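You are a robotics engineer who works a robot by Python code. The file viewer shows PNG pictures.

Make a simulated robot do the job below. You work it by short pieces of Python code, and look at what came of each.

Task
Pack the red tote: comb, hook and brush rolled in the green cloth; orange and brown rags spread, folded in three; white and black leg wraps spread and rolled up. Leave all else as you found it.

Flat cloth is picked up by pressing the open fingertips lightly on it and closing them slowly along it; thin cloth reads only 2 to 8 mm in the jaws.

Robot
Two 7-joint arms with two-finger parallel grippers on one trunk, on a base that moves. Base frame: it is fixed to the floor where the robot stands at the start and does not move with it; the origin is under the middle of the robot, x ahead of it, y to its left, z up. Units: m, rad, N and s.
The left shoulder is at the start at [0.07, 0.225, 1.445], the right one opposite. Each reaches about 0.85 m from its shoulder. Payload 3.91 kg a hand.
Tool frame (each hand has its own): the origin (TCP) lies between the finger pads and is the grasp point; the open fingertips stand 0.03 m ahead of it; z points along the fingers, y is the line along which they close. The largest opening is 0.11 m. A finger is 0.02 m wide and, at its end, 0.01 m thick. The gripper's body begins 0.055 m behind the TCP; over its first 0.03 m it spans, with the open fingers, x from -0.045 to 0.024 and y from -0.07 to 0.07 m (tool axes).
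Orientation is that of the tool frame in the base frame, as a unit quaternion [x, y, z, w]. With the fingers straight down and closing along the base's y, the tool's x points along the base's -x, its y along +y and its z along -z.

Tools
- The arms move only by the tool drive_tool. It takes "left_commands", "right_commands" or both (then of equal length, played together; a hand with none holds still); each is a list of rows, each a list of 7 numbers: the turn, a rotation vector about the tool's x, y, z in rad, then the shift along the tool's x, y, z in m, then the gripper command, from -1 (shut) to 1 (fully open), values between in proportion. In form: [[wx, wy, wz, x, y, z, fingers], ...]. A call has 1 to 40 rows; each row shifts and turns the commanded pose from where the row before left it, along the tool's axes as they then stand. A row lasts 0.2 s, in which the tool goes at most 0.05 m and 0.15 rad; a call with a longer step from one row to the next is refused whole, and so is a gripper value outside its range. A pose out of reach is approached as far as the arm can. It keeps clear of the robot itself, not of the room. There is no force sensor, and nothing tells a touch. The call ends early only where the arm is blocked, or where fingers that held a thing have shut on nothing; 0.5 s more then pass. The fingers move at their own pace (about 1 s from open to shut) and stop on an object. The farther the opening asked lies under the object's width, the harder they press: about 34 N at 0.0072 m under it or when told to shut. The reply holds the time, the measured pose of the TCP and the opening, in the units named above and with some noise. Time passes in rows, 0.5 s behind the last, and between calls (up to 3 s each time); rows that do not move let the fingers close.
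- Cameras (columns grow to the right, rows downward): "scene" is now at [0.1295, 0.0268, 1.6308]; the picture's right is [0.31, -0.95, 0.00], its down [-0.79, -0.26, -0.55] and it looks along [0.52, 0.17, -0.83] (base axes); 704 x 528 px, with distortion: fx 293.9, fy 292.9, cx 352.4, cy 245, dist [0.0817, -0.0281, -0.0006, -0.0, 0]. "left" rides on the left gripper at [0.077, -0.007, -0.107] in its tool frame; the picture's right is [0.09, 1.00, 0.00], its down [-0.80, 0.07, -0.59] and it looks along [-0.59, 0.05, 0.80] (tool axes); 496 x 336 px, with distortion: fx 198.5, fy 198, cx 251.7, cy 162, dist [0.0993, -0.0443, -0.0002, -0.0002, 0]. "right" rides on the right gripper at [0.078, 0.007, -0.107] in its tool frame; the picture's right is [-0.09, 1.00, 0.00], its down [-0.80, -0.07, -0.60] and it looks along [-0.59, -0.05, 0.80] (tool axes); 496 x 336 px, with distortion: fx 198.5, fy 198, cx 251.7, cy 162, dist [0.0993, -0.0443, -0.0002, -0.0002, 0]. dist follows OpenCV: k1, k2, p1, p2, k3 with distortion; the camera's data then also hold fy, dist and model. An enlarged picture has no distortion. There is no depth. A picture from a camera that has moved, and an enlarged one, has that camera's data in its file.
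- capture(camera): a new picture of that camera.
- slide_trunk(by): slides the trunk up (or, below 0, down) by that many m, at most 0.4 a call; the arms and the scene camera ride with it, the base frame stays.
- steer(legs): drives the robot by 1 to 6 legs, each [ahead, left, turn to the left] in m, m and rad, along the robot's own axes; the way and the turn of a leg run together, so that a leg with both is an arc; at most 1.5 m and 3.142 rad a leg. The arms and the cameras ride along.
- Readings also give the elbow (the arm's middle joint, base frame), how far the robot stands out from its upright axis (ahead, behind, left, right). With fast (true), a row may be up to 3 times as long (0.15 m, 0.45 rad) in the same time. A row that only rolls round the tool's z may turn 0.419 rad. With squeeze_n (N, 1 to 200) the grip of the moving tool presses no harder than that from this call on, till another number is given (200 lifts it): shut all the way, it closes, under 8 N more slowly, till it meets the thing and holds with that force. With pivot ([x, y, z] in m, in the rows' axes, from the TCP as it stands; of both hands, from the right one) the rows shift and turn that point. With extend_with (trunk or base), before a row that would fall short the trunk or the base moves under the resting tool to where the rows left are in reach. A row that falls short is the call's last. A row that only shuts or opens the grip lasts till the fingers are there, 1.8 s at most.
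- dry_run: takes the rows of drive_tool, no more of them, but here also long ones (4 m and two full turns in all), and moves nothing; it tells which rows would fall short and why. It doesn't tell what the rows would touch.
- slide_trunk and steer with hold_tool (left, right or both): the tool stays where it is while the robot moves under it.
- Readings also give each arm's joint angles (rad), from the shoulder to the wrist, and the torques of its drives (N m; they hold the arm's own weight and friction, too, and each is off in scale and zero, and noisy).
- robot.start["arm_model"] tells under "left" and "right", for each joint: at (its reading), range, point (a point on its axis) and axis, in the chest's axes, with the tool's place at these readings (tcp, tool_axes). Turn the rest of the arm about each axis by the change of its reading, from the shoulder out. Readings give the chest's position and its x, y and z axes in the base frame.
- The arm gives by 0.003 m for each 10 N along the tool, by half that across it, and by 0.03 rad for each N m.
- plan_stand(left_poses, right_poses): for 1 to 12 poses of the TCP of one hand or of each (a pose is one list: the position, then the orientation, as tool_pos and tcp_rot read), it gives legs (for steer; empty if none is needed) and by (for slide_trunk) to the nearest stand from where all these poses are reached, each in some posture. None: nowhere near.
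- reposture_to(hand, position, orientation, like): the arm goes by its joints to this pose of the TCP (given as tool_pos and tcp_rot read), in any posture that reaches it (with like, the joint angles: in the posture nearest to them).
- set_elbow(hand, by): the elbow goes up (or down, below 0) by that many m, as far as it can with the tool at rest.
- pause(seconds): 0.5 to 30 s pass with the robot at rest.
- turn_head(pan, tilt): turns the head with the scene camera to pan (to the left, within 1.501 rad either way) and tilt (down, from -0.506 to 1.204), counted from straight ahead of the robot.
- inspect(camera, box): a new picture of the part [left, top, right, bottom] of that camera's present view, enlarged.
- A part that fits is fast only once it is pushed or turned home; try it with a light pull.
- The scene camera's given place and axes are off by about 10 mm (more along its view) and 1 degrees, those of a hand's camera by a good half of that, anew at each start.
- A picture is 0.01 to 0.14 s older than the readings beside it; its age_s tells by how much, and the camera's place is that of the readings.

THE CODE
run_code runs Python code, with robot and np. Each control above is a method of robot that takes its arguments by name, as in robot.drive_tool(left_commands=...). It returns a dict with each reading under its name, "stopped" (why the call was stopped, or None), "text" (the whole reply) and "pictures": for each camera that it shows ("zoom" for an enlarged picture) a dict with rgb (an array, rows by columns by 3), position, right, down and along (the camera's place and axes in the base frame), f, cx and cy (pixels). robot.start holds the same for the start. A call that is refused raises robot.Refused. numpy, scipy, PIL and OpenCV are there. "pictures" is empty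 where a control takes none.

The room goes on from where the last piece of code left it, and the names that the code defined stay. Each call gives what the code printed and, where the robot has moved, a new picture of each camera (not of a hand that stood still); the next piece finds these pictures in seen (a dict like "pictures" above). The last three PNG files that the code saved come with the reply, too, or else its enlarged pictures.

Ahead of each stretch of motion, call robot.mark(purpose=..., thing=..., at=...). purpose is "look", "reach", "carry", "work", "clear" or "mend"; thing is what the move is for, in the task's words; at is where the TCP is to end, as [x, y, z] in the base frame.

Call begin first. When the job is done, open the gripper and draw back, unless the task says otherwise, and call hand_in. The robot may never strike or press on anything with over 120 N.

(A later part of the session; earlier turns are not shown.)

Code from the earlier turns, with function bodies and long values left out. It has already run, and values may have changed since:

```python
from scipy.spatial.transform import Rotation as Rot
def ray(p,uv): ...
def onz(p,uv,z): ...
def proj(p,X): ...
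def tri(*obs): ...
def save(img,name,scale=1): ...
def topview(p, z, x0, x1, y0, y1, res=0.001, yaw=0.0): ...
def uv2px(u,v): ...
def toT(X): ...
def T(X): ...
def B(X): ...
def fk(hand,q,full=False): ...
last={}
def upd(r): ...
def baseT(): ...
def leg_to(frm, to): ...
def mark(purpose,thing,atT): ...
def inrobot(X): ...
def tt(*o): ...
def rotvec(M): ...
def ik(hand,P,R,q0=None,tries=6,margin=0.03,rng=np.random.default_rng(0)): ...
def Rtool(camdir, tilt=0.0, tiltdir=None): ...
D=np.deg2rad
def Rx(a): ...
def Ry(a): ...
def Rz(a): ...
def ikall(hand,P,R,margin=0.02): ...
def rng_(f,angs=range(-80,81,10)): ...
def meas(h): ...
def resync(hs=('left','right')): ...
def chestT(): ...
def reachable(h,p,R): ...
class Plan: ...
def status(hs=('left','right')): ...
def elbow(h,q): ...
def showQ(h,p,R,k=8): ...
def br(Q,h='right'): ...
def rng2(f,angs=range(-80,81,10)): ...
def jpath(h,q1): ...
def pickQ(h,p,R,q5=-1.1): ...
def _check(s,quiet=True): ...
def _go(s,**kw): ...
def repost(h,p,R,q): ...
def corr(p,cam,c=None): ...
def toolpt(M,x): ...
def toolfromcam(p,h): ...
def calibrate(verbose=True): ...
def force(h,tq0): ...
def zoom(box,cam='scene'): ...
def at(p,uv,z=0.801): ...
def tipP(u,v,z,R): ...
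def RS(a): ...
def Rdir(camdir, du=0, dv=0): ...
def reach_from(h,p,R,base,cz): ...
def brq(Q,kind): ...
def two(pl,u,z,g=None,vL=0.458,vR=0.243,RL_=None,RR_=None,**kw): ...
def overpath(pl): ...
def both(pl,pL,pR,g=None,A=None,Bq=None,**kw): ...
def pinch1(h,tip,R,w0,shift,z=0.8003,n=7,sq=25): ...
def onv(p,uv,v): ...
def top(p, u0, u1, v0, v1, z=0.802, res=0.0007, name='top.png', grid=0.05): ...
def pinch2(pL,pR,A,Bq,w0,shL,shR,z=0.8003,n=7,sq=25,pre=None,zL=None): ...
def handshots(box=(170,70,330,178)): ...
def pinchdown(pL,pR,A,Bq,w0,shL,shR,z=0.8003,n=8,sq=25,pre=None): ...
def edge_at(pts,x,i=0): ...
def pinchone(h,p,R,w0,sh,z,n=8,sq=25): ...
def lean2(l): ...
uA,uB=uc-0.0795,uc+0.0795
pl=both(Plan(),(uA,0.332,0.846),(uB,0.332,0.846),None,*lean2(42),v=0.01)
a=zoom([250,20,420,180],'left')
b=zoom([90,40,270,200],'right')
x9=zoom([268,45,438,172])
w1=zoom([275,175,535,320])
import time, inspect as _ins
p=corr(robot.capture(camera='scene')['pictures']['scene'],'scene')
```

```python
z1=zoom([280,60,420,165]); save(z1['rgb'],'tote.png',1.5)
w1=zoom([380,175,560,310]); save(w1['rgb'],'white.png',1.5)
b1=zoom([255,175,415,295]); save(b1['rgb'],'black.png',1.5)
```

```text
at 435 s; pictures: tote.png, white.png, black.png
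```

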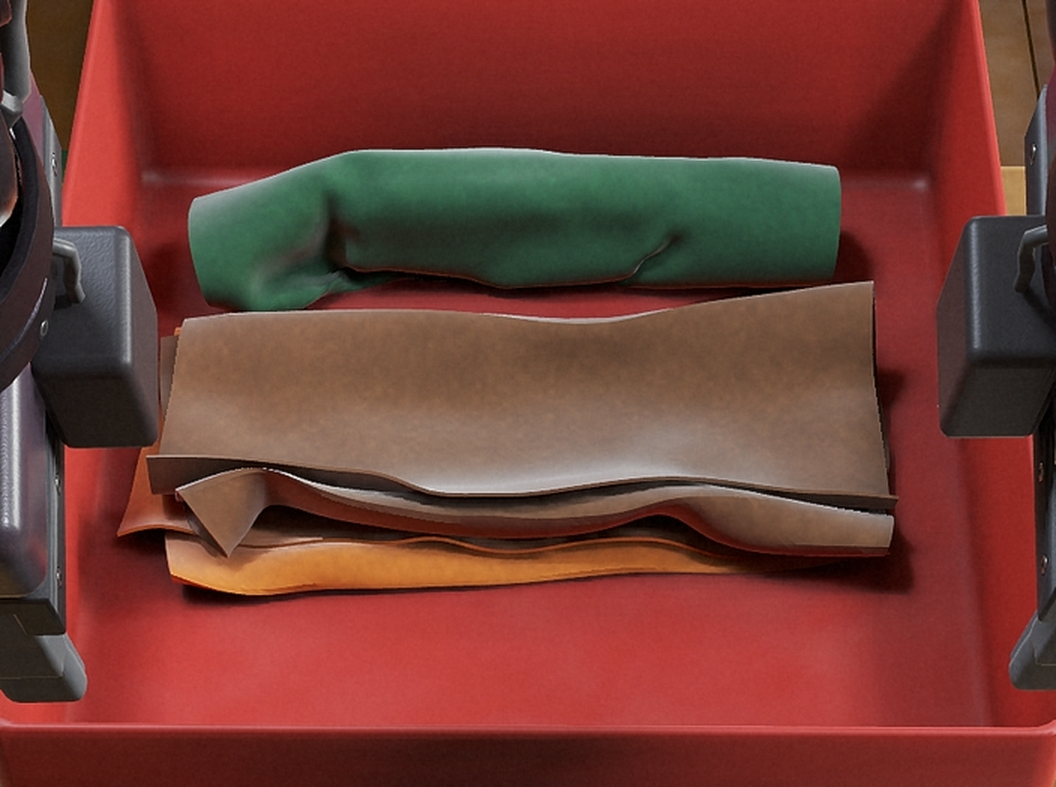

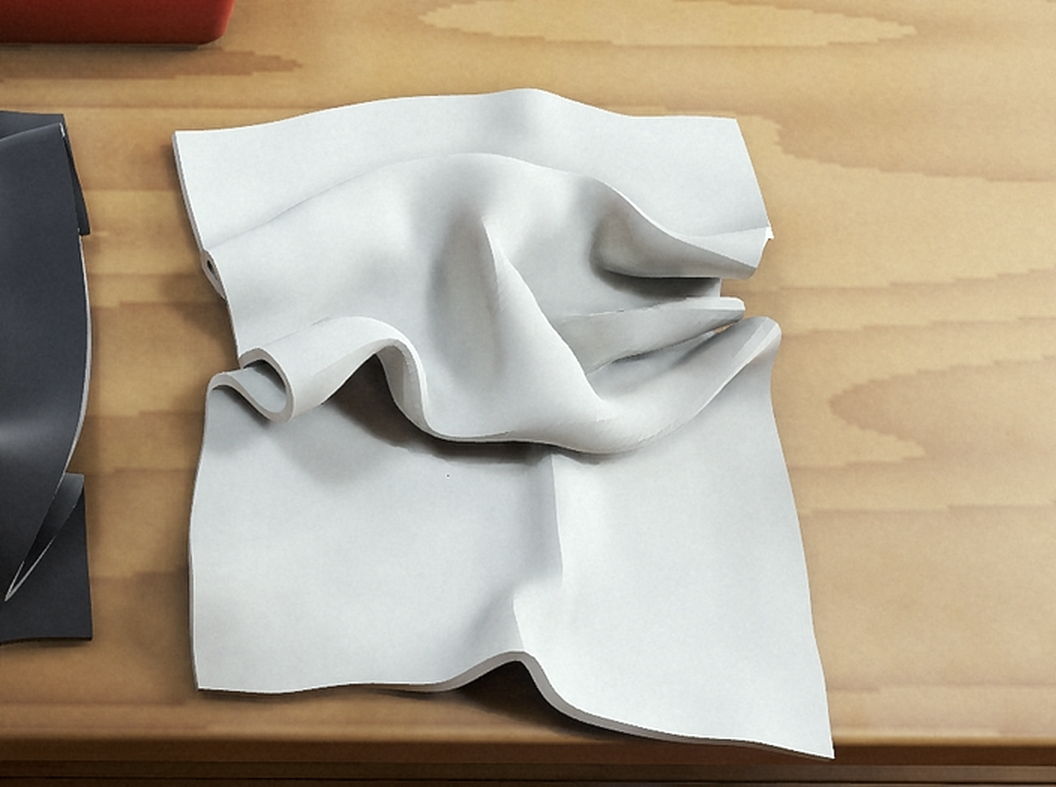

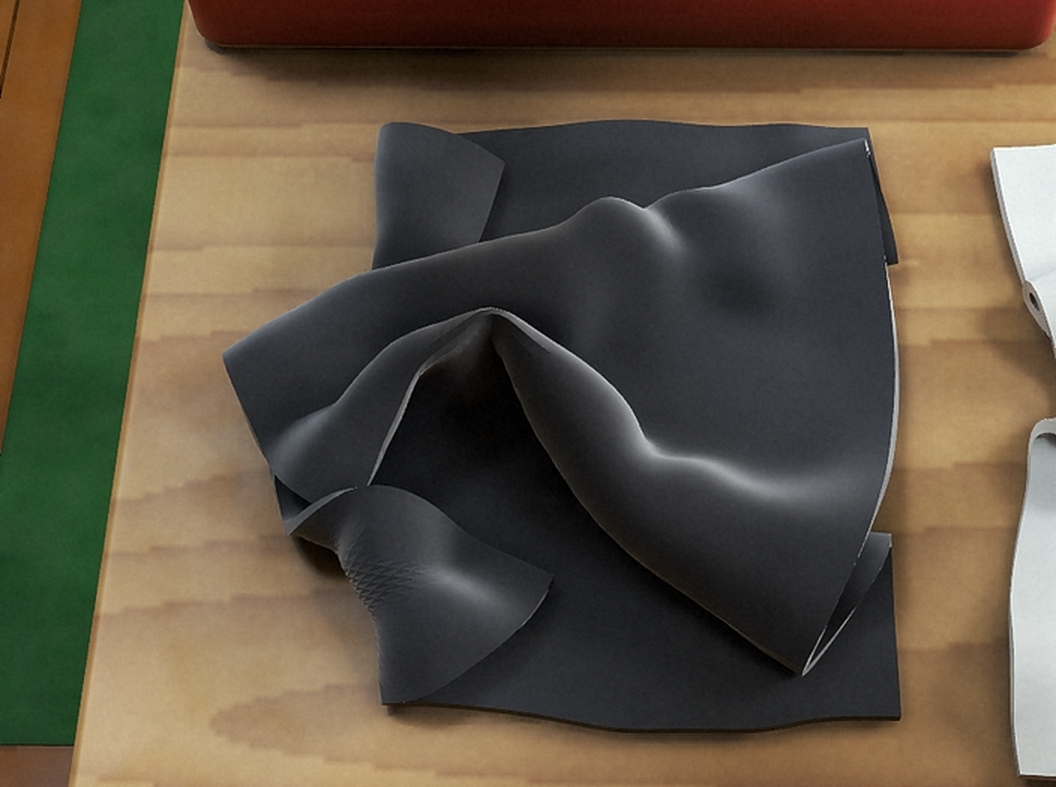

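```python
a=corr(robot.capture(camera='left')['pictures']['left'],'left');b=corr(robot.capture(camera='right')['pictures']['right'],'right')
save(np.concatenate([a['rgb'],b['rgb']],1),'hands.png',1.5)
z2=zoom([292,110,352,155]); save(z2['rgb'],'tl.png',1.3)
z3=zoom([350,105,410,150]); save(z3['rgb'],'tr.png',1.3)
```

```text
at 435 s; pictures: hands.png, tl.png, tr.png
```

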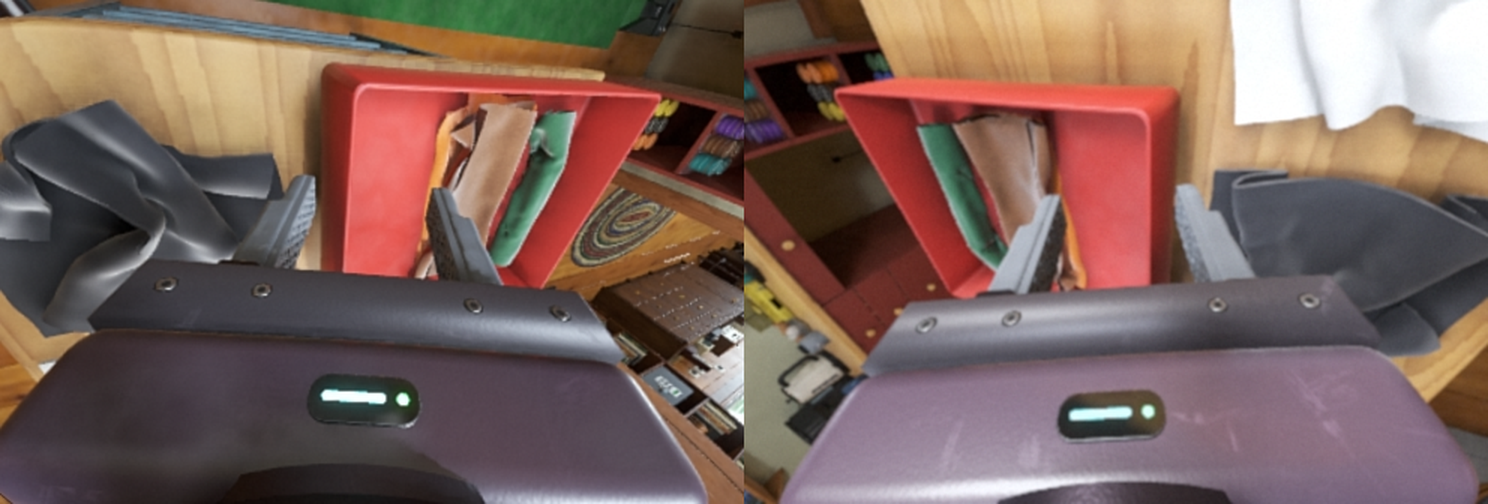

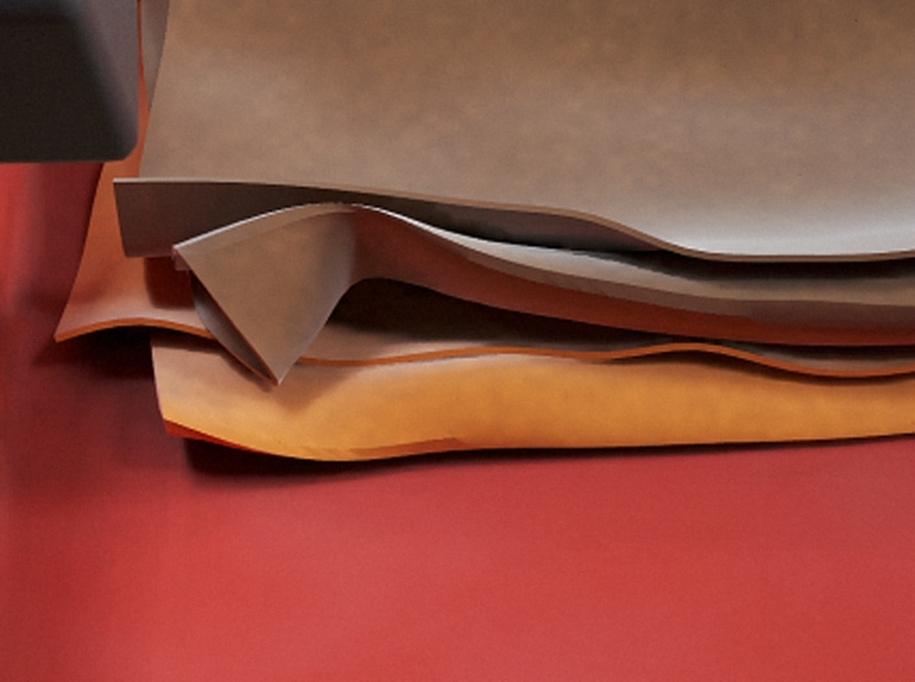

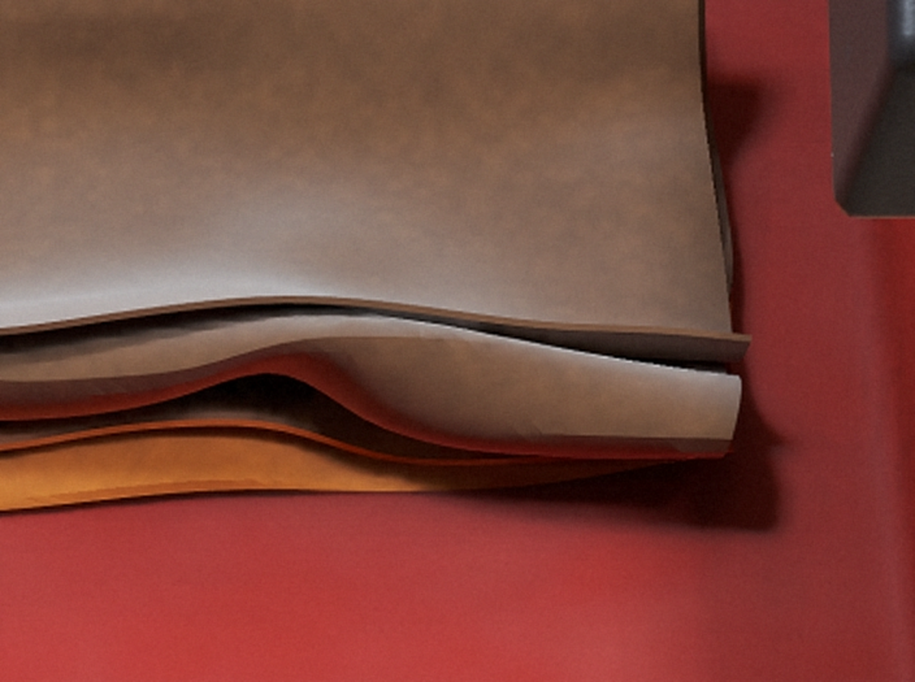

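```python
a=zoom([270,50,390,131],'left');b=zoom([110,60,230,141],'right')
save(a['rgb'],'a.png',1.6);save(b['rgb'],'b.png',1.6)
print(a['rgb'].shape,b['rgb'].shape,z2['rgb'].shape)
```

```text
(331, 496, 3) (331, 496, 3) (525, 704, 3)
at 435 s; pictures: a.png, b.png
```

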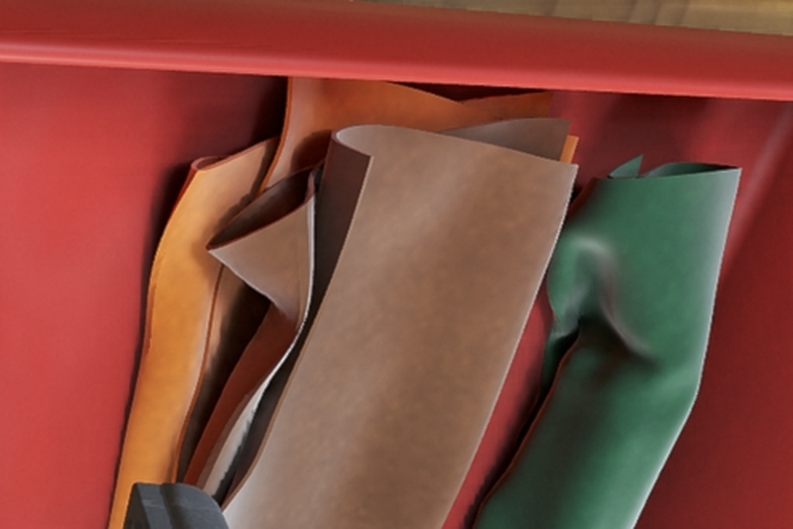

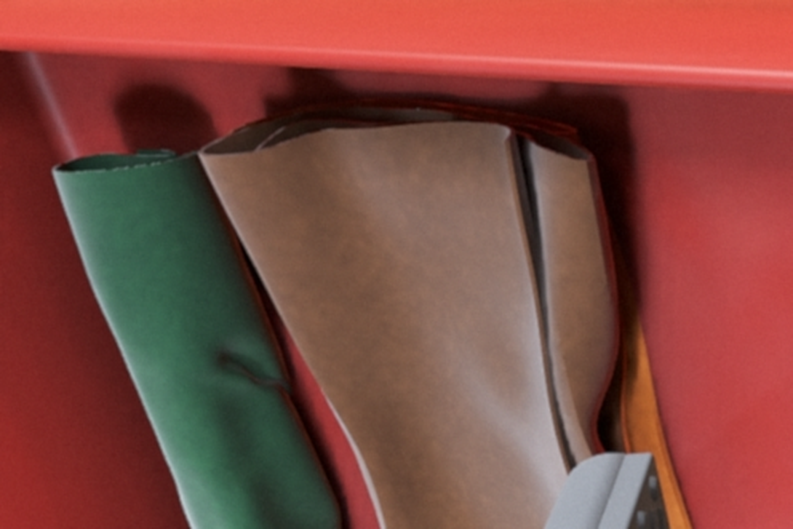

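```python
def S(uv,s): return (uv[0]/s,uv[1]/s)
print('flap corner L',tt((a,S((371,157),1.6)),(z2,S((114,180),1.3))))
print('ear tip',tt((a,S((207,249),1.6)),(z2,S((279,384),1.3))))
print('fold corner L',tt((a,S((313,200),1.6)),(z2,S((174,246),1.3))))
print('far L',tt((a,S((577,166),1.6)),(z1,S((183,320),1.5))))
print('far R',tt((b,S((201,152),1.6)),(z1,S((873,283),1.5))))
print('flap corner R',tt((b,S((507,134),1.6)),(z1,S((897,497),1.5))))
print('fold R',tt((b,S((590,160),1.6)),(z1,S((891,548),1.5))))
print('orange near L',tt((a,S((192,163),1.6)),(z2,S((163,420),1.3))))
```

```text
flap corner L (array([0.4617, 0.3063, 0.8417]), [0.0017, 0.0017])
ear tip (array([0.4889, 0.2814, 0.8199]), [0.002, 0.002])
fold corner L (array([0.4722, 0.2953, 0.8376]), [0.0021, 0.0021])
far L (array([0.4679, 0.3882, 0.8335]), [0.0019, 0.0019])
far R (array([0.7227, 0.3994, 0.8373]), [0.0011, 0.0011])
flap corner R (array([0.7259, 0.3056, 0.8201]), [0.0001, 0.0001])
fold R (array([0.7212, 0.2789, 0.8217]), [0.0005, 0.0005])
orange near L (array([0.4687, 0.2734, 0.8181]), [0.001, 0.001])
at 435 s; pictures: none, as the robot has not moved
```

```python
for cz in (1.21,1.12,1.05):
  for l in (10,20,30,40):
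    A,Bq=lean2(l)
    bs=baseT()
    qa=reach_from('left',tipP(0.505,0.335,0.826,A),A,bs,cz);qb=reach_from('right',tipP(0.67,0.335,0.826,Bq),Bq,bs,cz)
    print(cz,l,len(qa),len(qb))
```

```text
1.21 10 0 0
1.21 20 0 0
1.21 30 26 0
1.21 40 68 66
1.12 10 0 0
1.12 20 0 0
1.12 30 82 44
1.12 40 72 69
1.05 10 0 0
1.05 20 10 0
1.05 30 88 46
1.05 40 78 74
at 435 s; pictures: none, as the robot has not moved
```

```python
A,Bq=lean2(36)
mark('work','brown rag',(0.585,0.26,0.86))
pl=Plan()
both(pl,(0.503,0.338,0.830),(0.668,0.338,0.830),0.004,A,Bq,v=0.035,ease=True,via={'left':[tipP(0.50,0.345,0.96,A)],'right':[tipP(0.675,0.345,0.96,Bq)]})
both(pl,(0.503,0.290,0.829),(0.668,0.290,0.829),v=0.014)
both(pl,(0.503,0.270,0.833),(0.668,0.270,0.833),v=0.012)
A2,B2=lean2(25)
both(pl,(0.50,0.20,0.96),(0.70,0.20,0.96),0.02,A2,B2,v=0.04,via={'left':[tipP(0.503,0.27,0.93,A)],'right':[tipP(0.67,0.27,0.93,Bq)]})
pl.go(squeeze_n=25)
z1=zoom([280,60,420,165]); save(z1['rgb'],'tote.png',1.5)
a=zoom([200,40,400,175],'left');b=zoom([100,40,300,175],'right');save(np.concatenate([a['rgb'],b['rgb']],1),'hands.png',1.5)
```

```text
right hand would fall short: row 13 (row 13: joint 3 at its end (1 is at the shoulder); short by 0.009 m and 0.0 rad; another posture of the arm reaches the last pose; with extend_with the robot looks for a place from which the rows are in reach)
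Traceback (most recent call last):
  File "code131", line 9, in <module>
    pl.go(squeeze_n=25)
    ~~~~~^^^^^^^^^^^^^^
  File "code22", line 9, in _go
    def _go(s,**kw): return s.check().run(**kw)
                            ~~~~~~~^^
  File "code22", line 6, in _check
    print(r['text'][:1200]);raise RuntimeError('dry run fails; nothing moved')
                            ^^^^^^^^^^^^^^^^^^^^^^^^^^^^^^^^^^^^^^^^^^^^^^^^^^
RuntimeError: dry run fails; nothing moved
at 435 s; pictures: scene
```

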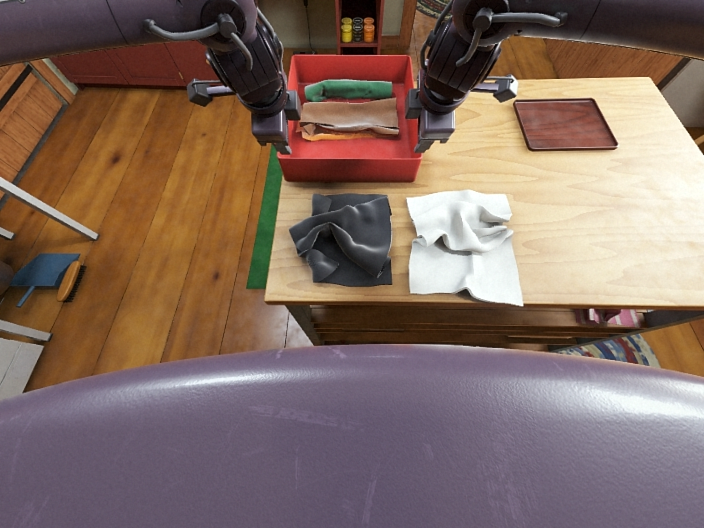

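```python
def dry(pl):
    r=robot.dry_run(**{h+'_commands':pl.rows(h)[:40] for h in pl.used});return r['text'][:400]
def smooth(l,uR,vR,vL=0.338):
    A,Bq=lean2(l);pl=Plan()
    both(pl,(0.503,vL,0.830),(uR,vR,0.830),0.004,A,Bq,v=0.035,ease=True,via={'left':[tipP(0.50,vL,0.95,A)],'right':[tipP(uR+0.01,vR,0.95,Bq)]})
    both(pl,(0.503,0.292,0.829),(uR,0.292,0.829),v=0.014)
    both(pl,(0.503,0.274,0.833),(uR,0.274,0.833),v=0.012)
    A2,B2=lean2(25)
    both(pl,(0.50,0.20,0.96),(0.70,0.20,0.96),0.02,A2,B2,v=0.04,via={'left':[tipP(0.503,0.28,0.93,A)],'right':[tipP(uR,0.28,0.93,Bq)]})
    return pl
for l,uR,vR in[(36,0.68,0.325),(38,0.675,0.328),(40,0.67,0.335)]:
    print(l,uR,vR,dry(smooth(l,uR,vR)))
```

```text
36 0.68 0.325 every row is in reach
38 0.675 0.328 every row is in reach
40 0.67 0.335 every row is in reach
at 435 s; pictures: scene
```

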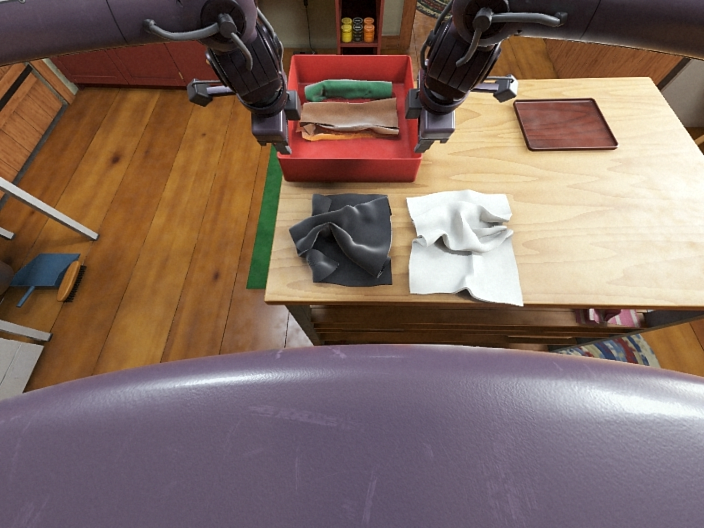

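```python
mark('work','brown rag',(0.59,0.26,0.857))
smooth(38,0.672,0.328).go(squeeze_n=25)
z1=zoom([280,60,420,165]); save(z1['rgb'],'tote.png',1.5)
a=zoom([200,40,400,175],'left');b=zoom([100,40,300,175],'right');save(np.concatenate([a['rgb'],b['rgb']],1),'hands.png',1.5)
```

```text
left at [0.4999 0.1858 0.9876] err mm [-0.1 -1.5  0.4] rot err [ 0.006 -0.003 -0.005] w 0.0198 q [ 1.78  0.36 -1.86  1.31 -1.17 -0.12  0.95]
right at [0.7007 0.1879 0.9864] err mm [ 0.7  0.6 -0.8] rot err [0.003 0.002 0.002] w 0.0198 q [ 1.76  0.38 -1.82  1.3  -1.17 -0.13  0.93]
at 440 s; pictures: scene, right, left, tote.png, hands.png
```

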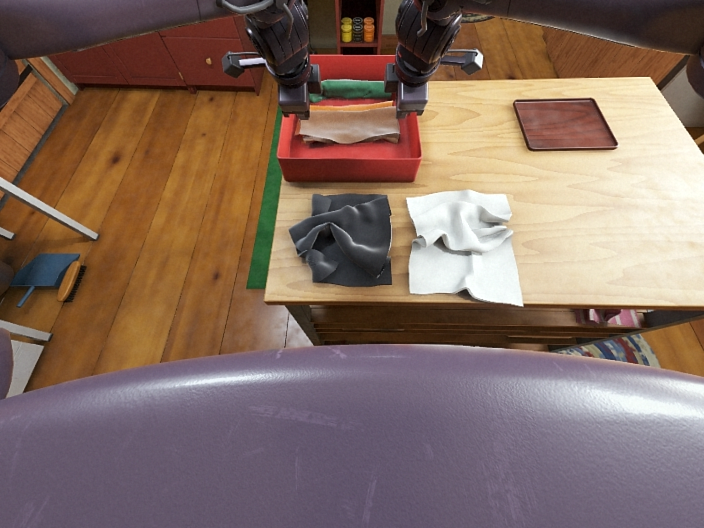

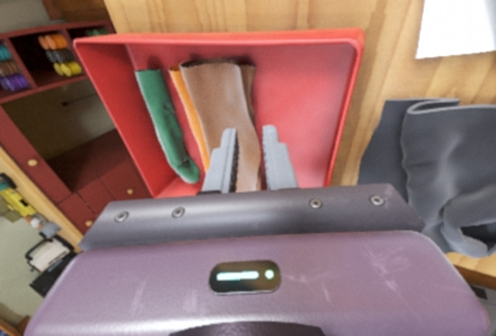

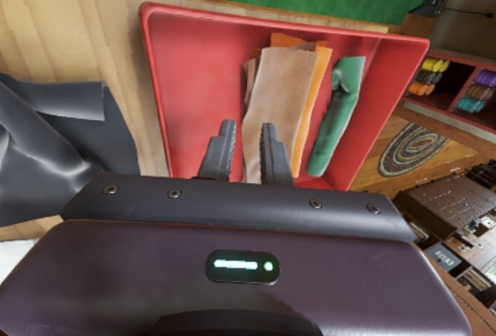

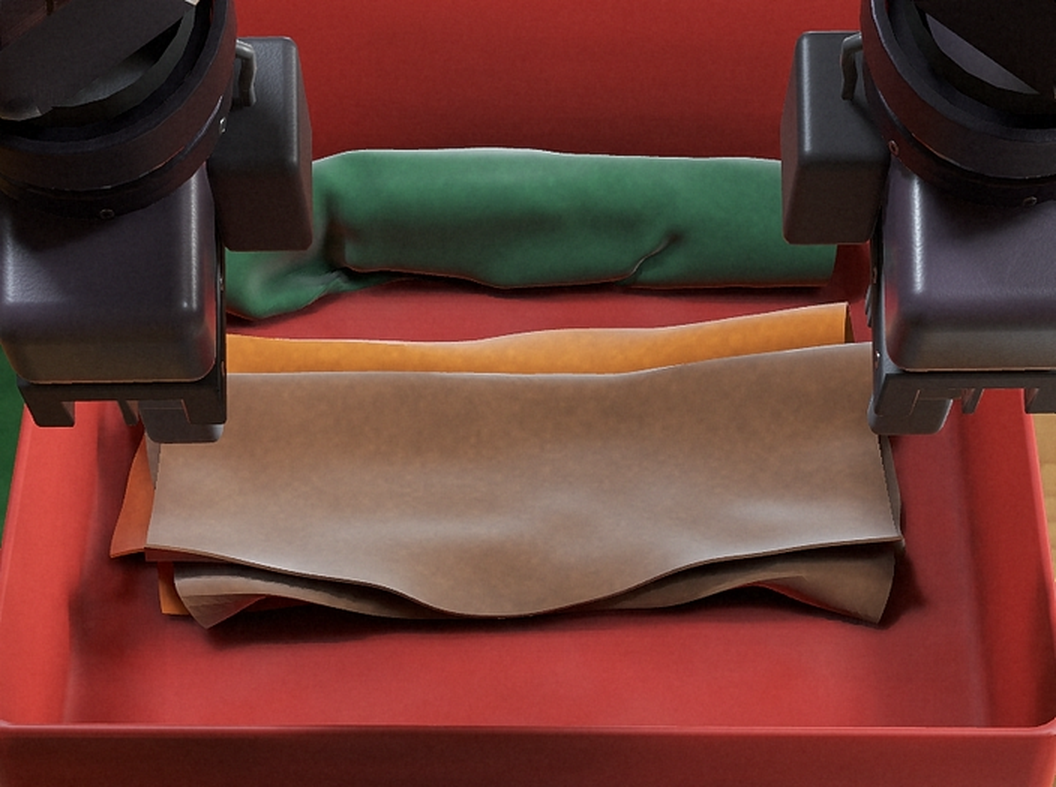

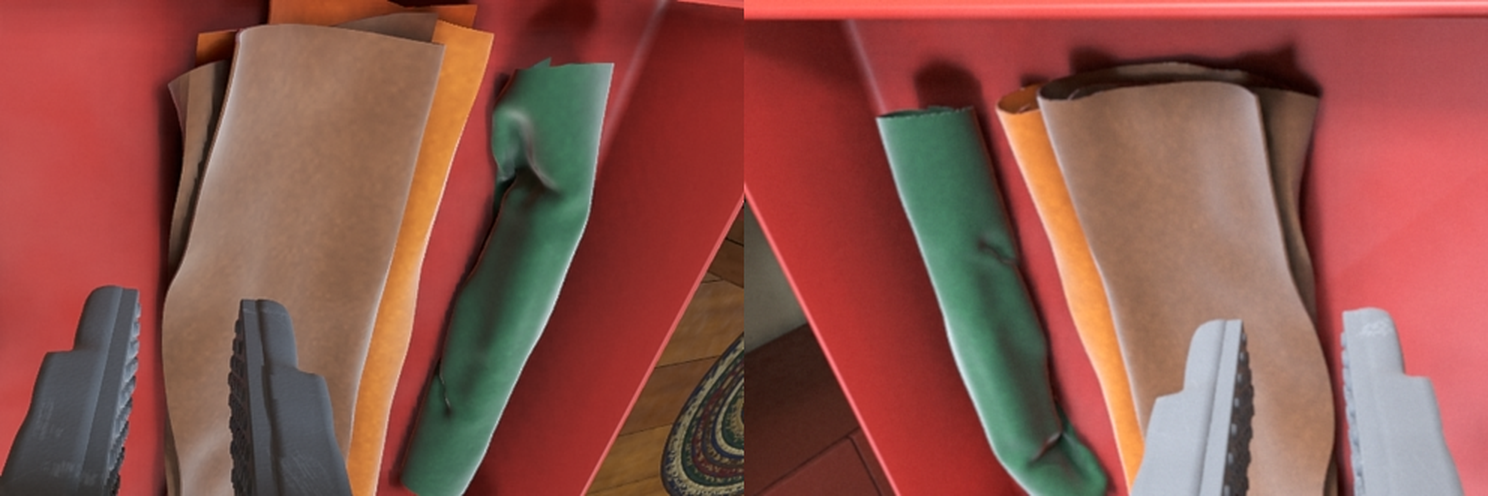

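```python
print('ear L',tt((a,S((168,84),1.5)),(z1,S((208,628),1.5))))
print('flap L',tt((a,S((237,31),1.5)),(z1,S((146,547),1.5))))
print('far L',at(a,S((443,44),1.5),0.83))
print('fold R',tt((b,S((1317-744,97),1.5)),(z1,S((880,623),1.5))))
print('flap R',tt((b,S((1258-744,97),1.5)),(z1,S((901,539),1.5))))
print('mid',at(z1,S((500,616),1.5),0.82))
for nm,uv in dict(FL=(175,133),FR=(737,118),Fm=(530,90),NL=(198,688),NR=(833,755)).items(): print(nm,at(w1,S(uv,1.5),0.803))
top(w1,0.68,1.0,-0.22,0.14,res=0.0004)
c=zoom([400,0,496,65],'right');save(c['rgb'],'c.png',1.5)
```

```text
ear L (array([0.4826, 0.2574, 0.809 ]), [0.0012, 0.0012])
flap L (array([0.4622, 0.2736, 0.8297]), [0.0002, 0.0002])
far L [0.4649 0.3653 0.83  ]
fold R (array([0.7187, 0.2634, 0.8023]), [0.0007, 0.0007])
flap R (array([0.7238, 0.2747, 0.829 ]), [0.0, 0.0])
mid [0.5843 0.2493 0.82  ]
FL [0.7285 0.0863 0.803 ]
FR [0.9646 0.0911 0.803 ]
Fm [0.8807 0.1067 0.803 ]
NL [ 0.7134 -0.1535  0.803 ]
NR [ 0.9306 -0.1803  0.803 ]
at 440 s; pictures: top.png, c.png
```

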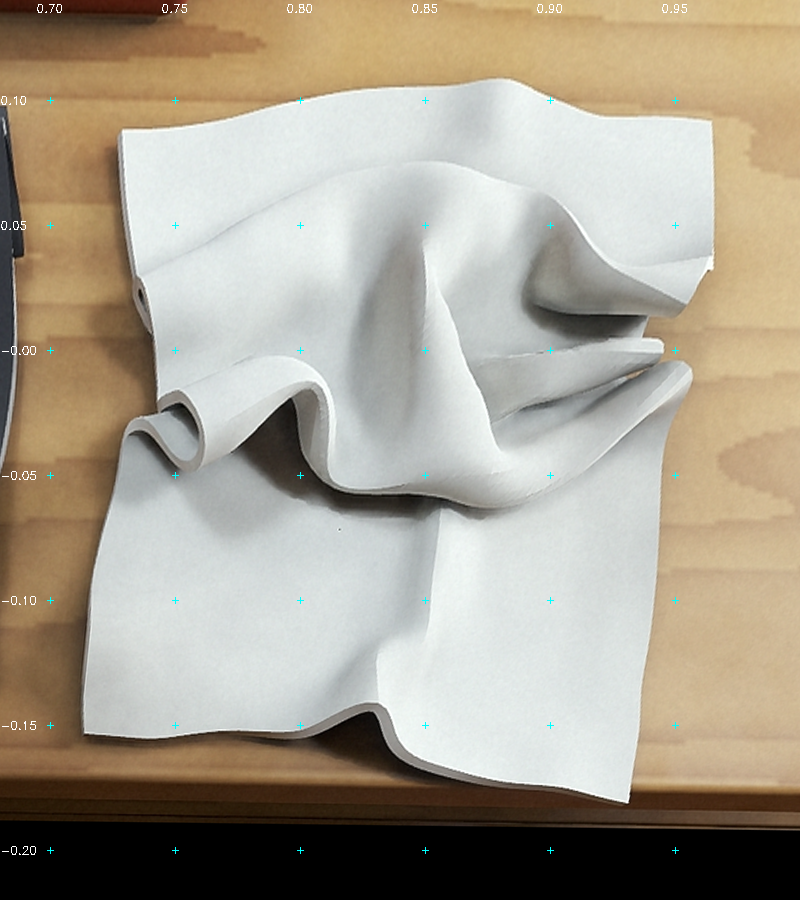

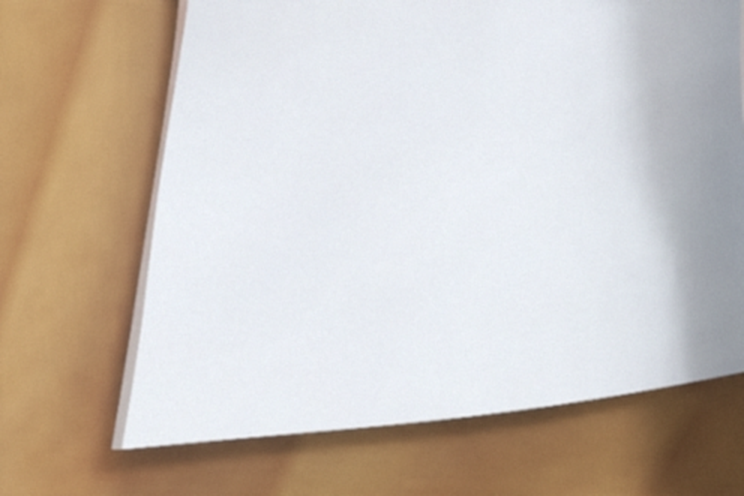

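```python
print('FL tri',tt((c,S((123,449),1.5)),(w1,S((175,133),1.5))))
bs=np.array([0.912,-0.46,np.pi/2])
t0=time.time()
for cz in (1.44,1.33,1.21,1.12):
    for d in (0.31,0.35,0.39,0.43,0.47):
        s=''
        for l in (-70,-60,-50,-40,-30,-15,0,15,30,45,60):
            R_=Rdir(0,0,l)
            Q=reach_from('right',tipP(0.912+0.072,-0.46+d,0.82,R_),R_,bs,cz)
            s+=(' %3d'%l if brq(Q,'h') else ('   +' if len(Q) else '   .'))
        print(cz,d,s)
print(time.time()-t0)
```

```text
FL tri (array([0.7273, 0.0845, 0.8059]), [0.0006, 0.0006])
1.44 0.31    .   .   +   + -30 -15   0  15  30   +   +
1.44 0.35    .   .   .   + -30 -15   0  15  30   +   +
1.44 0.39    .   .   .   .   + -15   0  15  30  45   +
1.44 0.43    .   .   .   .   + -15   0  15  30  45   +
1.44 0.47    .   .   .   .   .   +   0  15  30  45   +
1.33 0.31    .   .   + -40 -30 -15   0  15  30  45  60
1.33 0.35    .   .   . -40 -30 -15   0  15  30  45  60
1.33 0.39    .   .   .   + -30 -15   0  15  30  45  60
1.33 0.43    .   .   .   +   + -15   0  15  30  45  60
1.33 0.47    .   .   .   +   + -15   0  15  30  45   +
1.21 0.31    .   + -50 -40 -30 -15   0  15  30  45  60
1.21 0.35    .   . -50 -40 -30 -15   0  15  30  45  60
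1.21 0.39    .   .   . -40 -30 -15   0  15  30  45  60
1.21 0.43    .   .   .   + -30 -15   0  15  30  45  60
1.21 0.47    .   .   .   .   + -15   0  15  30  45  60
1.12 0.31    + -60 -50 -40 -30 -15   0  15   .   .   +
1.12 0.35    .   + -50 -40 -30 -15   0  15  30   +  60
1.12 0.39    .   .   . -40 -30 -15   0  15  30  45  60
1.12 0.43    .   .   .   + -30 -15   0  15  30  45  60
1.12 0.47    .   .   .   . -30 -15   0  15  30  45  60
0.6421213150024414
at 440 s; pictures: none, as the robot has not moved
```

```python
mark('reach','white leg wrap',(0.845,0.072,0.87))
r=upd(robot.steer(legs=[leg_to(baseT(),np.array([0.905,-0.46,np.pi/2]))]));resync();print(r['stopped'],baseT())
A,Bq=lean2(-3.3)
pl=Plan()
both(pl,(0.742,0.071,0.845),(0.949,0.075,0.845),0.042,A,Bq,v=0.035,ease=True,via={'left':[tipP(0.76,0.065,0.96,A)],'right':[tipP(0.96,0.07,0.96,Bq)]})
pl.go(squeeze_n=25)
a,b=handshots((150,40,350,175))
w2=zoom([230,170,420,312]);save(w2['rgb'],'w2.png',1.3)
```

```text
None [ 0.9012 -0.4643  1.569 ]
left at [0.7409 0.0736 0.8754] err mm [-1.1  0.9  0.4] rot err [ 0.005 -0.001  0.002] w 0.0408 q [ 1.67  0.43 -2.01  1.31 -1.24  0.24  0.88]
right at [0.9472 0.0769 0.8743] err mm [-1.8  0.1 -0.7] rot err [ 0.001 -0.001  0.004] w 0.0408 q [ 1.67  0.1  -2.06  1.13 -1.2   0.35  1.05]
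at 446 s; pictures: scene, right, left, hands.png, w2.png
```

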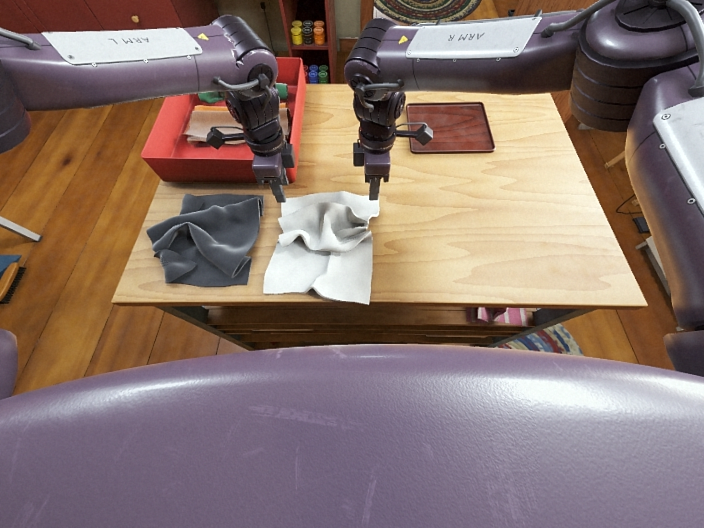

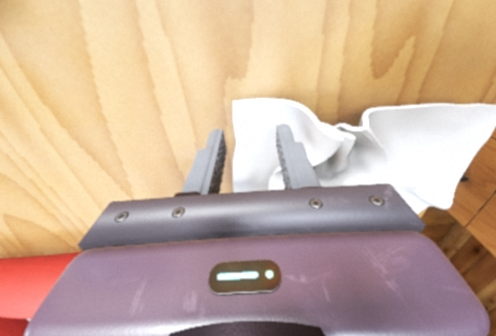

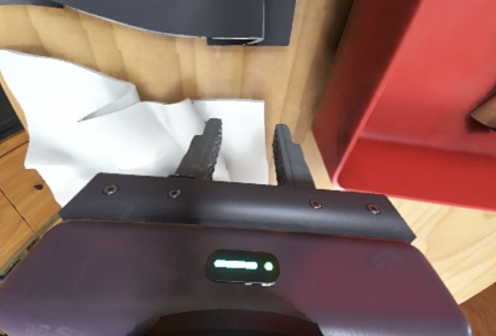

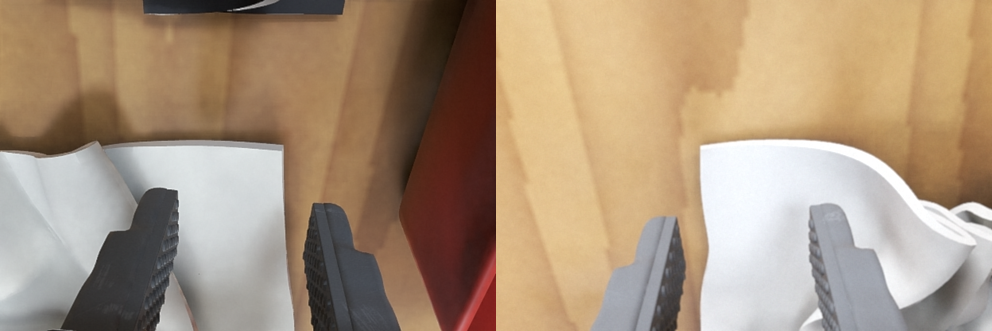

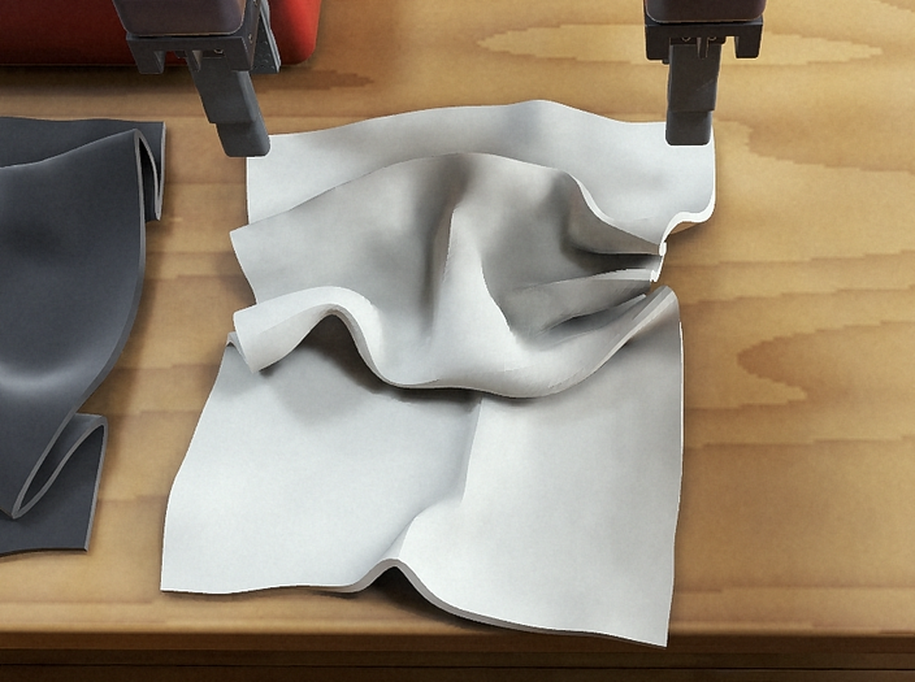

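```python
print('FL',tt((a,(283,150)),(w1,S((175,133),1.5))), at(a,(283,150),0.8045))
print('FR',tt((b,(701-496,149)),(w1,S((737,118),1.5))), at(b,(701-496,149),0.8045))
print('L edge',[at(a,uv,0.8045) for uv in[(284,190),(286,240),(289,290)]])
print('L pleat',[at(a,uv,0.81) for uv in[(100,143),(137,205),(185,295)]])
print('R edge',[at(b,(x-496,y),0.8045) for x,y in[(703,190),(708,240),(703,290)]])
print('R side',[at(b,(x-496,y),0.8045) for x,y in[(760,144),(820,147),(860,165)]])
```

```text
FL (array([0.7283, 0.0834, 0.8074]), [0.0008, 0.0008]) [0.7302 0.0837 0.8045]
FR (array([0.964 , 0.0887, 0.8046]), [0.0012, 0.0012]) [0.9647 0.0878 0.8045]
L edge [array([0.7459, 0.0861, 0.8045]), array([0.768 , 0.0899, 0.8045]), array([0.7933, 0.0947, 0.8045])]
L pleat [array([0.7333, 0.0167, 0.81  ]), array([0.7567, 0.0293, 0.81  ]), array([0.7983, 0.0488, 0.81  ])]
R edge [array([0.9487, 0.0892, 0.8045]), array([0.9266, 0.0901, 0.8045]), array([0.9018, 0.0955, 0.8045])]
R side [array([0.9644, 0.066 , 0.8045]), array([0.961 , 0.0438, 0.8045]), array([0.9525, 0.0284, 0.8045])]
at 446 s; pictures: none, as the robot has not moved
```

```python
mark('reach','white leg wrap',(0.846,0.08,0.831))
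pinchdown((0.747,0.071),(0.946,0.0735),A,Bq,0.042,(0,0.009),(0,0.009),z=0.8007,n=8)
a,b=handshots((150,70,350,205))
```

```text
left at [0.7461 0.0825 0.8333] err mm [-0.9  0.7  2.6] rot err [ 0.003 -0.005 -0.004] w 0.0044 q [ 1.57  0.36 -2.03  1.18 -1.18  0.22  0.84]
right at [0.9444 0.0845 0.833 ] err mm [-1.6  0.3  2.3] rot err [0.005 0.003 0.002] w 0.0047 q [ 1.58  0.04 -2.1   1.   -1.15  0.34  1.01]
at 450 s; pictures: scene, right, left, hands.png
```

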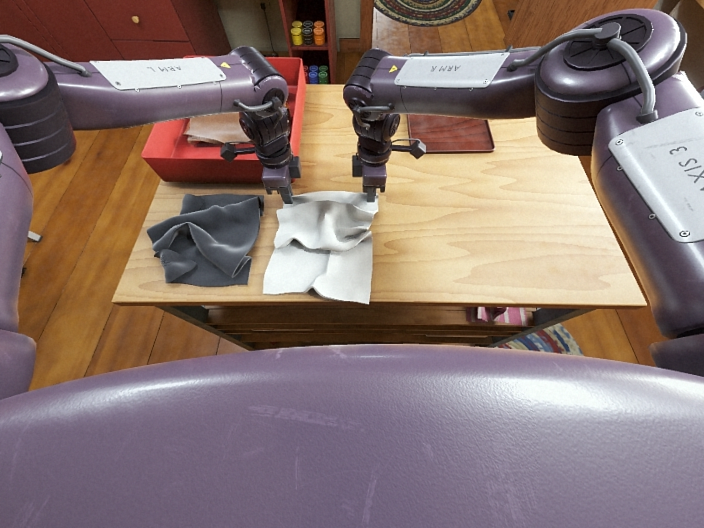

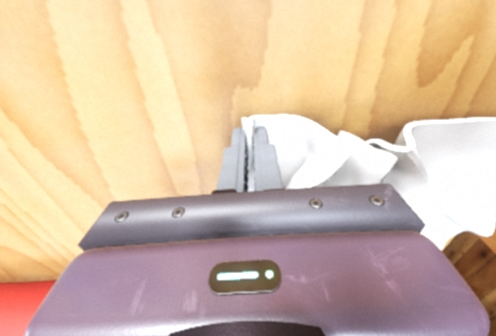

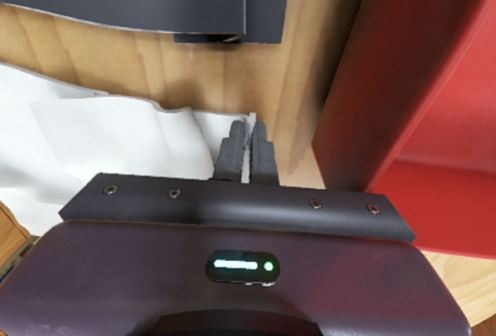

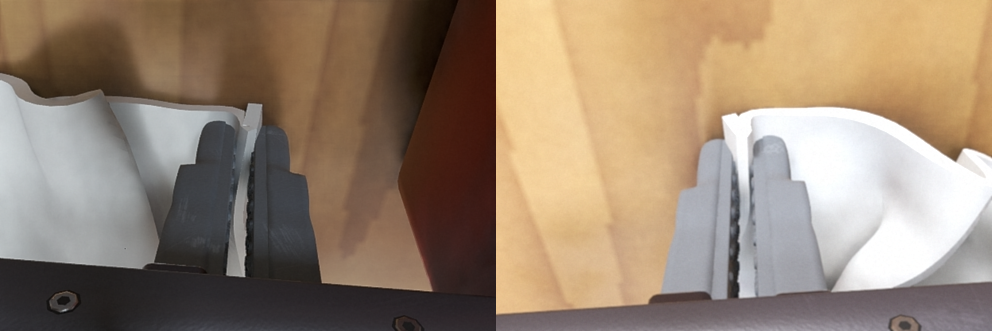

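```python
A,Bq=lean2(55)
pl=Plan()
both(pl,(0.810,0.27,1.33),(1.014,0.27,1.33),0.0,A,Bq,v=0.04,ease=True,via={'left':[tipP(0.79,0.06,1.15,A)],'right':[tipP(0.992,0.06,1.15,Bq)]})
print(len(pl.seq['left']),dry(pl))
mark('work','white leg wrap',(0.912,0.245,1.347))
pl.go(squeeze_n=25)
w3=zoom([240,0,480,180]);save(w3['rgb'],'w3.png',1.3)
```

```text
21 every row is in reach
left at [0.8096 0.246  1.3469] err mm [-0.4  0.6 -0.3] rot err [-0.     0.001 -0.001] w 0.0044 q [ 2.37  0.18 -2.05  1.01 -1.06  0.12  0.9 ]
right at [1.0123 0.2464 1.3472] err mm [-1.7  1.  -0. ] rot err [-0.002  0.003 -0.   ] w 0.0044 q [ 2.36  0.23 -2.02  1.04 -1.07  0.1   0.87]
at 455 s; pictures: scene, right, left, w3.png
```

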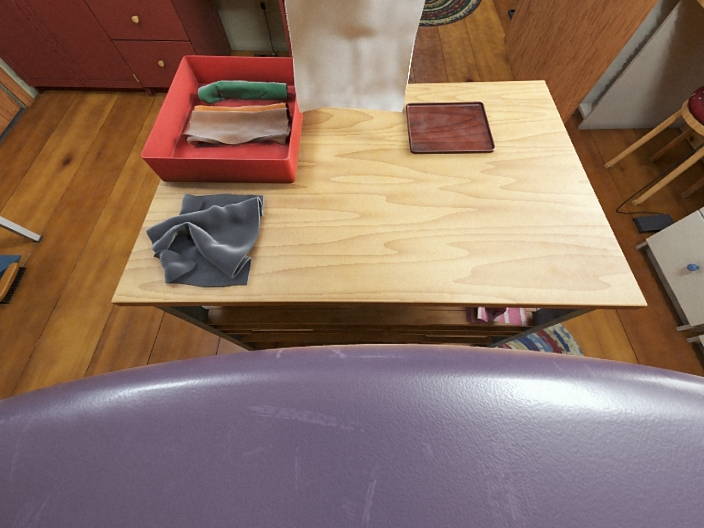

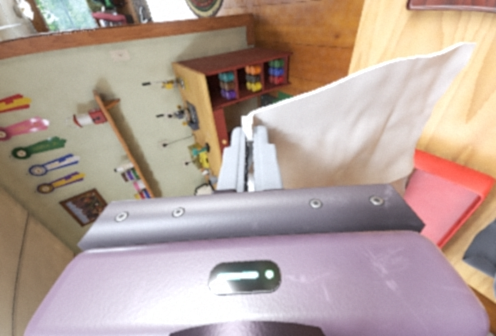

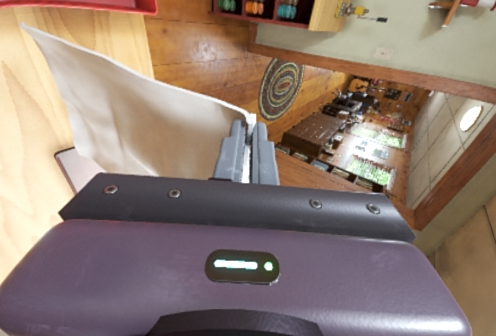

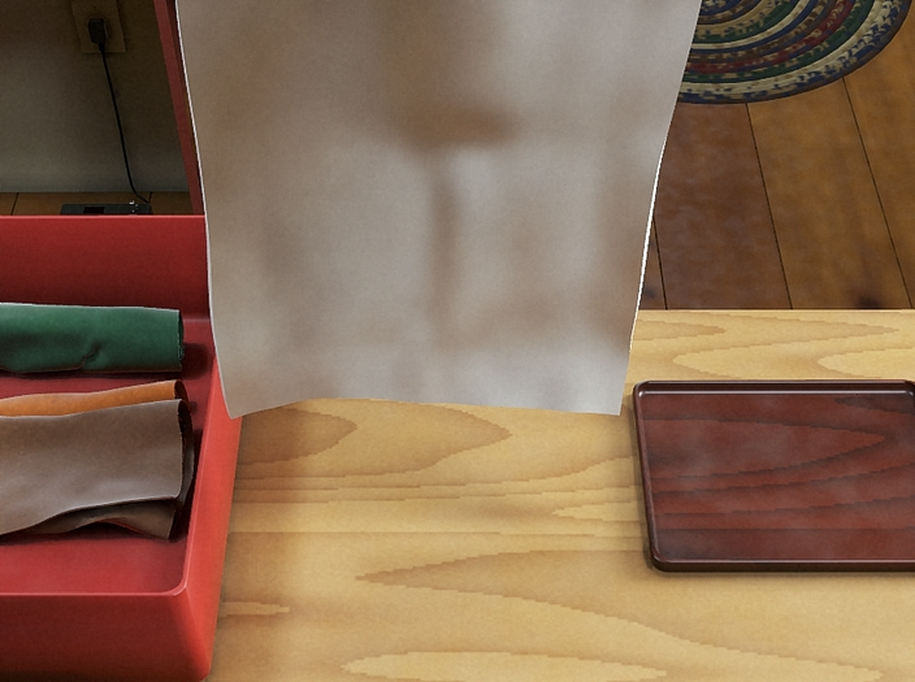

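```python
a=corr(seen['left'],'left');b=corr(seen['right'],'right')
print(tt((a,(21,24)),(w3,S((231,417),1.3))))
print(tt((b,(475,43)),(w3,S((620,415),1.3))))
```

```text
(array([0.782 , 0.2592, 0.9059]), [0.003, 0.003])
(array([1.0206, 0.2574, 0.9046]), [0.0018, 0.0018])
at 455 s; pictures: none, as the robot has not moved
```

```python
uL,uR=0.817,1.021
A1,B1=lean2(58);A2,B2=lean2(45)
pl=Plan()
both(pl,(uL,0.38,1.25),(uR,0.38,1.25),0.0,A1,B1,v=0.03,ease=True)
both(pl,(uL,0.29,1.187),(uR,0.29,1.187),0.0,A1,B1,v=0.022)
both(pl,(uL,-0.06,0.85),(uR,-0.06,0.85),0.0,A2,B2,v=0.03)
both(pl,(uL,-0.098,0.823),(uR,-0.098,0.823),0.0,A2,B2,v=0.018)
print(len(pl.seq['left']),dry(pl))
mark('work','white leg wrap',(0.919,-0.119,0.844))
pl.go(squeeze_n=25)
w3=zoom([230,100,500,302]);save(w3['rgb'],'w3.png',1.4)
```

```text
33 right hand would fall short: row 32 (row 32: the arm would meet the other arm; short by 0.005 m and 0.0 rad; another posture of the arm reaches the last pose; with extend_with the robot looks for a place from which the rows are in reach)
right hand would fall short: row 32 (row 32: the arm would meet the other arm; short by 0.005 m and 0.0 rad; another posture of the arm reaches the last pose; with extend_with the robot looks for a place from which the rows are in reach)
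Traceback (most recent call last):
  File "code141", line 10, in <module>
    pl.go(squeeze_n=25)
    ~~~~~^^^^^^^^^^^^^^
  File "code22", line 9, in _go
    def _go(s,**kw): return s.check().run(**kw)
                            ~~~~~~~^^
  File "code22", line 6, in _check
    print(r['text'][:1200]);raise RuntimeError('dry run fails; nothing moved')
                            ^^^^^^^^^^^^^^^^^^^^^^^^^^^^^^^^^^^^^^^^^^^^^^^^^^
RuntimeError: dry run fails; nothing moved
at 457 s; pictures: scene
```

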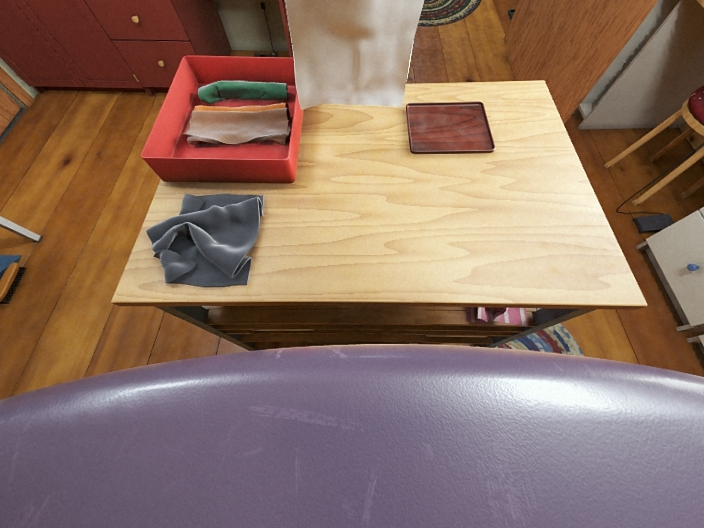

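```python
def Rx_(a): return Rot.from_rotvec([a,0,0]).as_matrix()
def RR(l,s=0):
    # both hands: splayed by s (fingers pointing inward), then turned about the roll's axis (u) to lean l
    return Rx_(D(l))@Rdir(180,s,0),Rx_(D(l))@Rdir(0,-s,0)
print(np.round(RR(45)[0]-lean2(45)[0],3).max())
def drylong(seq):
    pl=Plan()
    for (uL_,uR_,v_,z_,l,s,w_) in seq:
        A,Bq=RR(l,s);both(pl,(uL_,v_,z_),(uR_,v_,z_),w_,A,Bq,v=0.2,w=0.5)
    t=dry(pl);n=len(pl.seq['left'])-1
    return ('ok' if 'every row' in t else '%d: '%n+t.replace('\n',' | ')[:150])
for l,s in[(45,5),(45,10),(35,0),(35,5),(25,0)]:
    print(l,s,drylong([(uL,uR,0.3,1.2,58,0,0),(uL,uR,-0.10,0.823,l,s,0),(uL,uR,-0.13,0.86,l,s,0.04)]))
for v_ in(-0.13,-0.09,-0.05):
  for hw,s in[(0.075,0),(0.075,10),(0.075,18),(0.09,10)]:
    c=0.912
    print(v_,hw,s,drylong([(uL,uR,0.3,1.2,58,0,0),(uL,uR,0,0.86,20,s,0),(c-hw,c+hw,v_,0.82,35,s,0.07)]),'//',drylong([(uL,uR,0.3,1.2,58,0,0),(uL,uR,0,0.86,20,s,0),(c-hw,c+hw,v_,0.82,0,s,0.03),(c-hw,c+hw,v_,0.82,-50,s,0.03)]))
```

```text
-0.0
45 5 5: left hand would fall short: row 5 (row 5: the arm would meet the robot's body; short by 0.033 m and 0.0 rad; another posture of the arm reaches the la
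45 10 ok
35 0 ok
35 5 ok
25 0 ok
-0.13 0.075 0 5: right hand would fall short: row 5 (row 5: the arm would meet the other arm; short by 0.023 m and 0.035 rad; another posture of the arm reaches the la // ok
-0.13 0.075 10 ok // ok
-0.13 0.075 18 ok // ok
-0.13 0.09 10 ok // ok
-0.09 0.075 0 ok // 7: left hand would fall short: row 7 (row 7: the arm would meet the other arm; short by 0.003 m and 0.105 rad; another posture of the arm reaches the las
-0.09 0.075 10 ok // ok
-0.09 0.075 18 ok // ok
-0.09 0.09 10 ok // ok
-0.05 0.075 0 ok // 7: left hand would fall short: row 7 (row 7: the arm would meet the other arm; short by 0.006 m and 0.192 rad; the last pose is in reach with the trunk m
-0.05 0.075 10 ok // ok
-0.05 0.075 18 ok // ok
-0.05 0.09 10 ok // ok
at 457 s; pictures: scene
```

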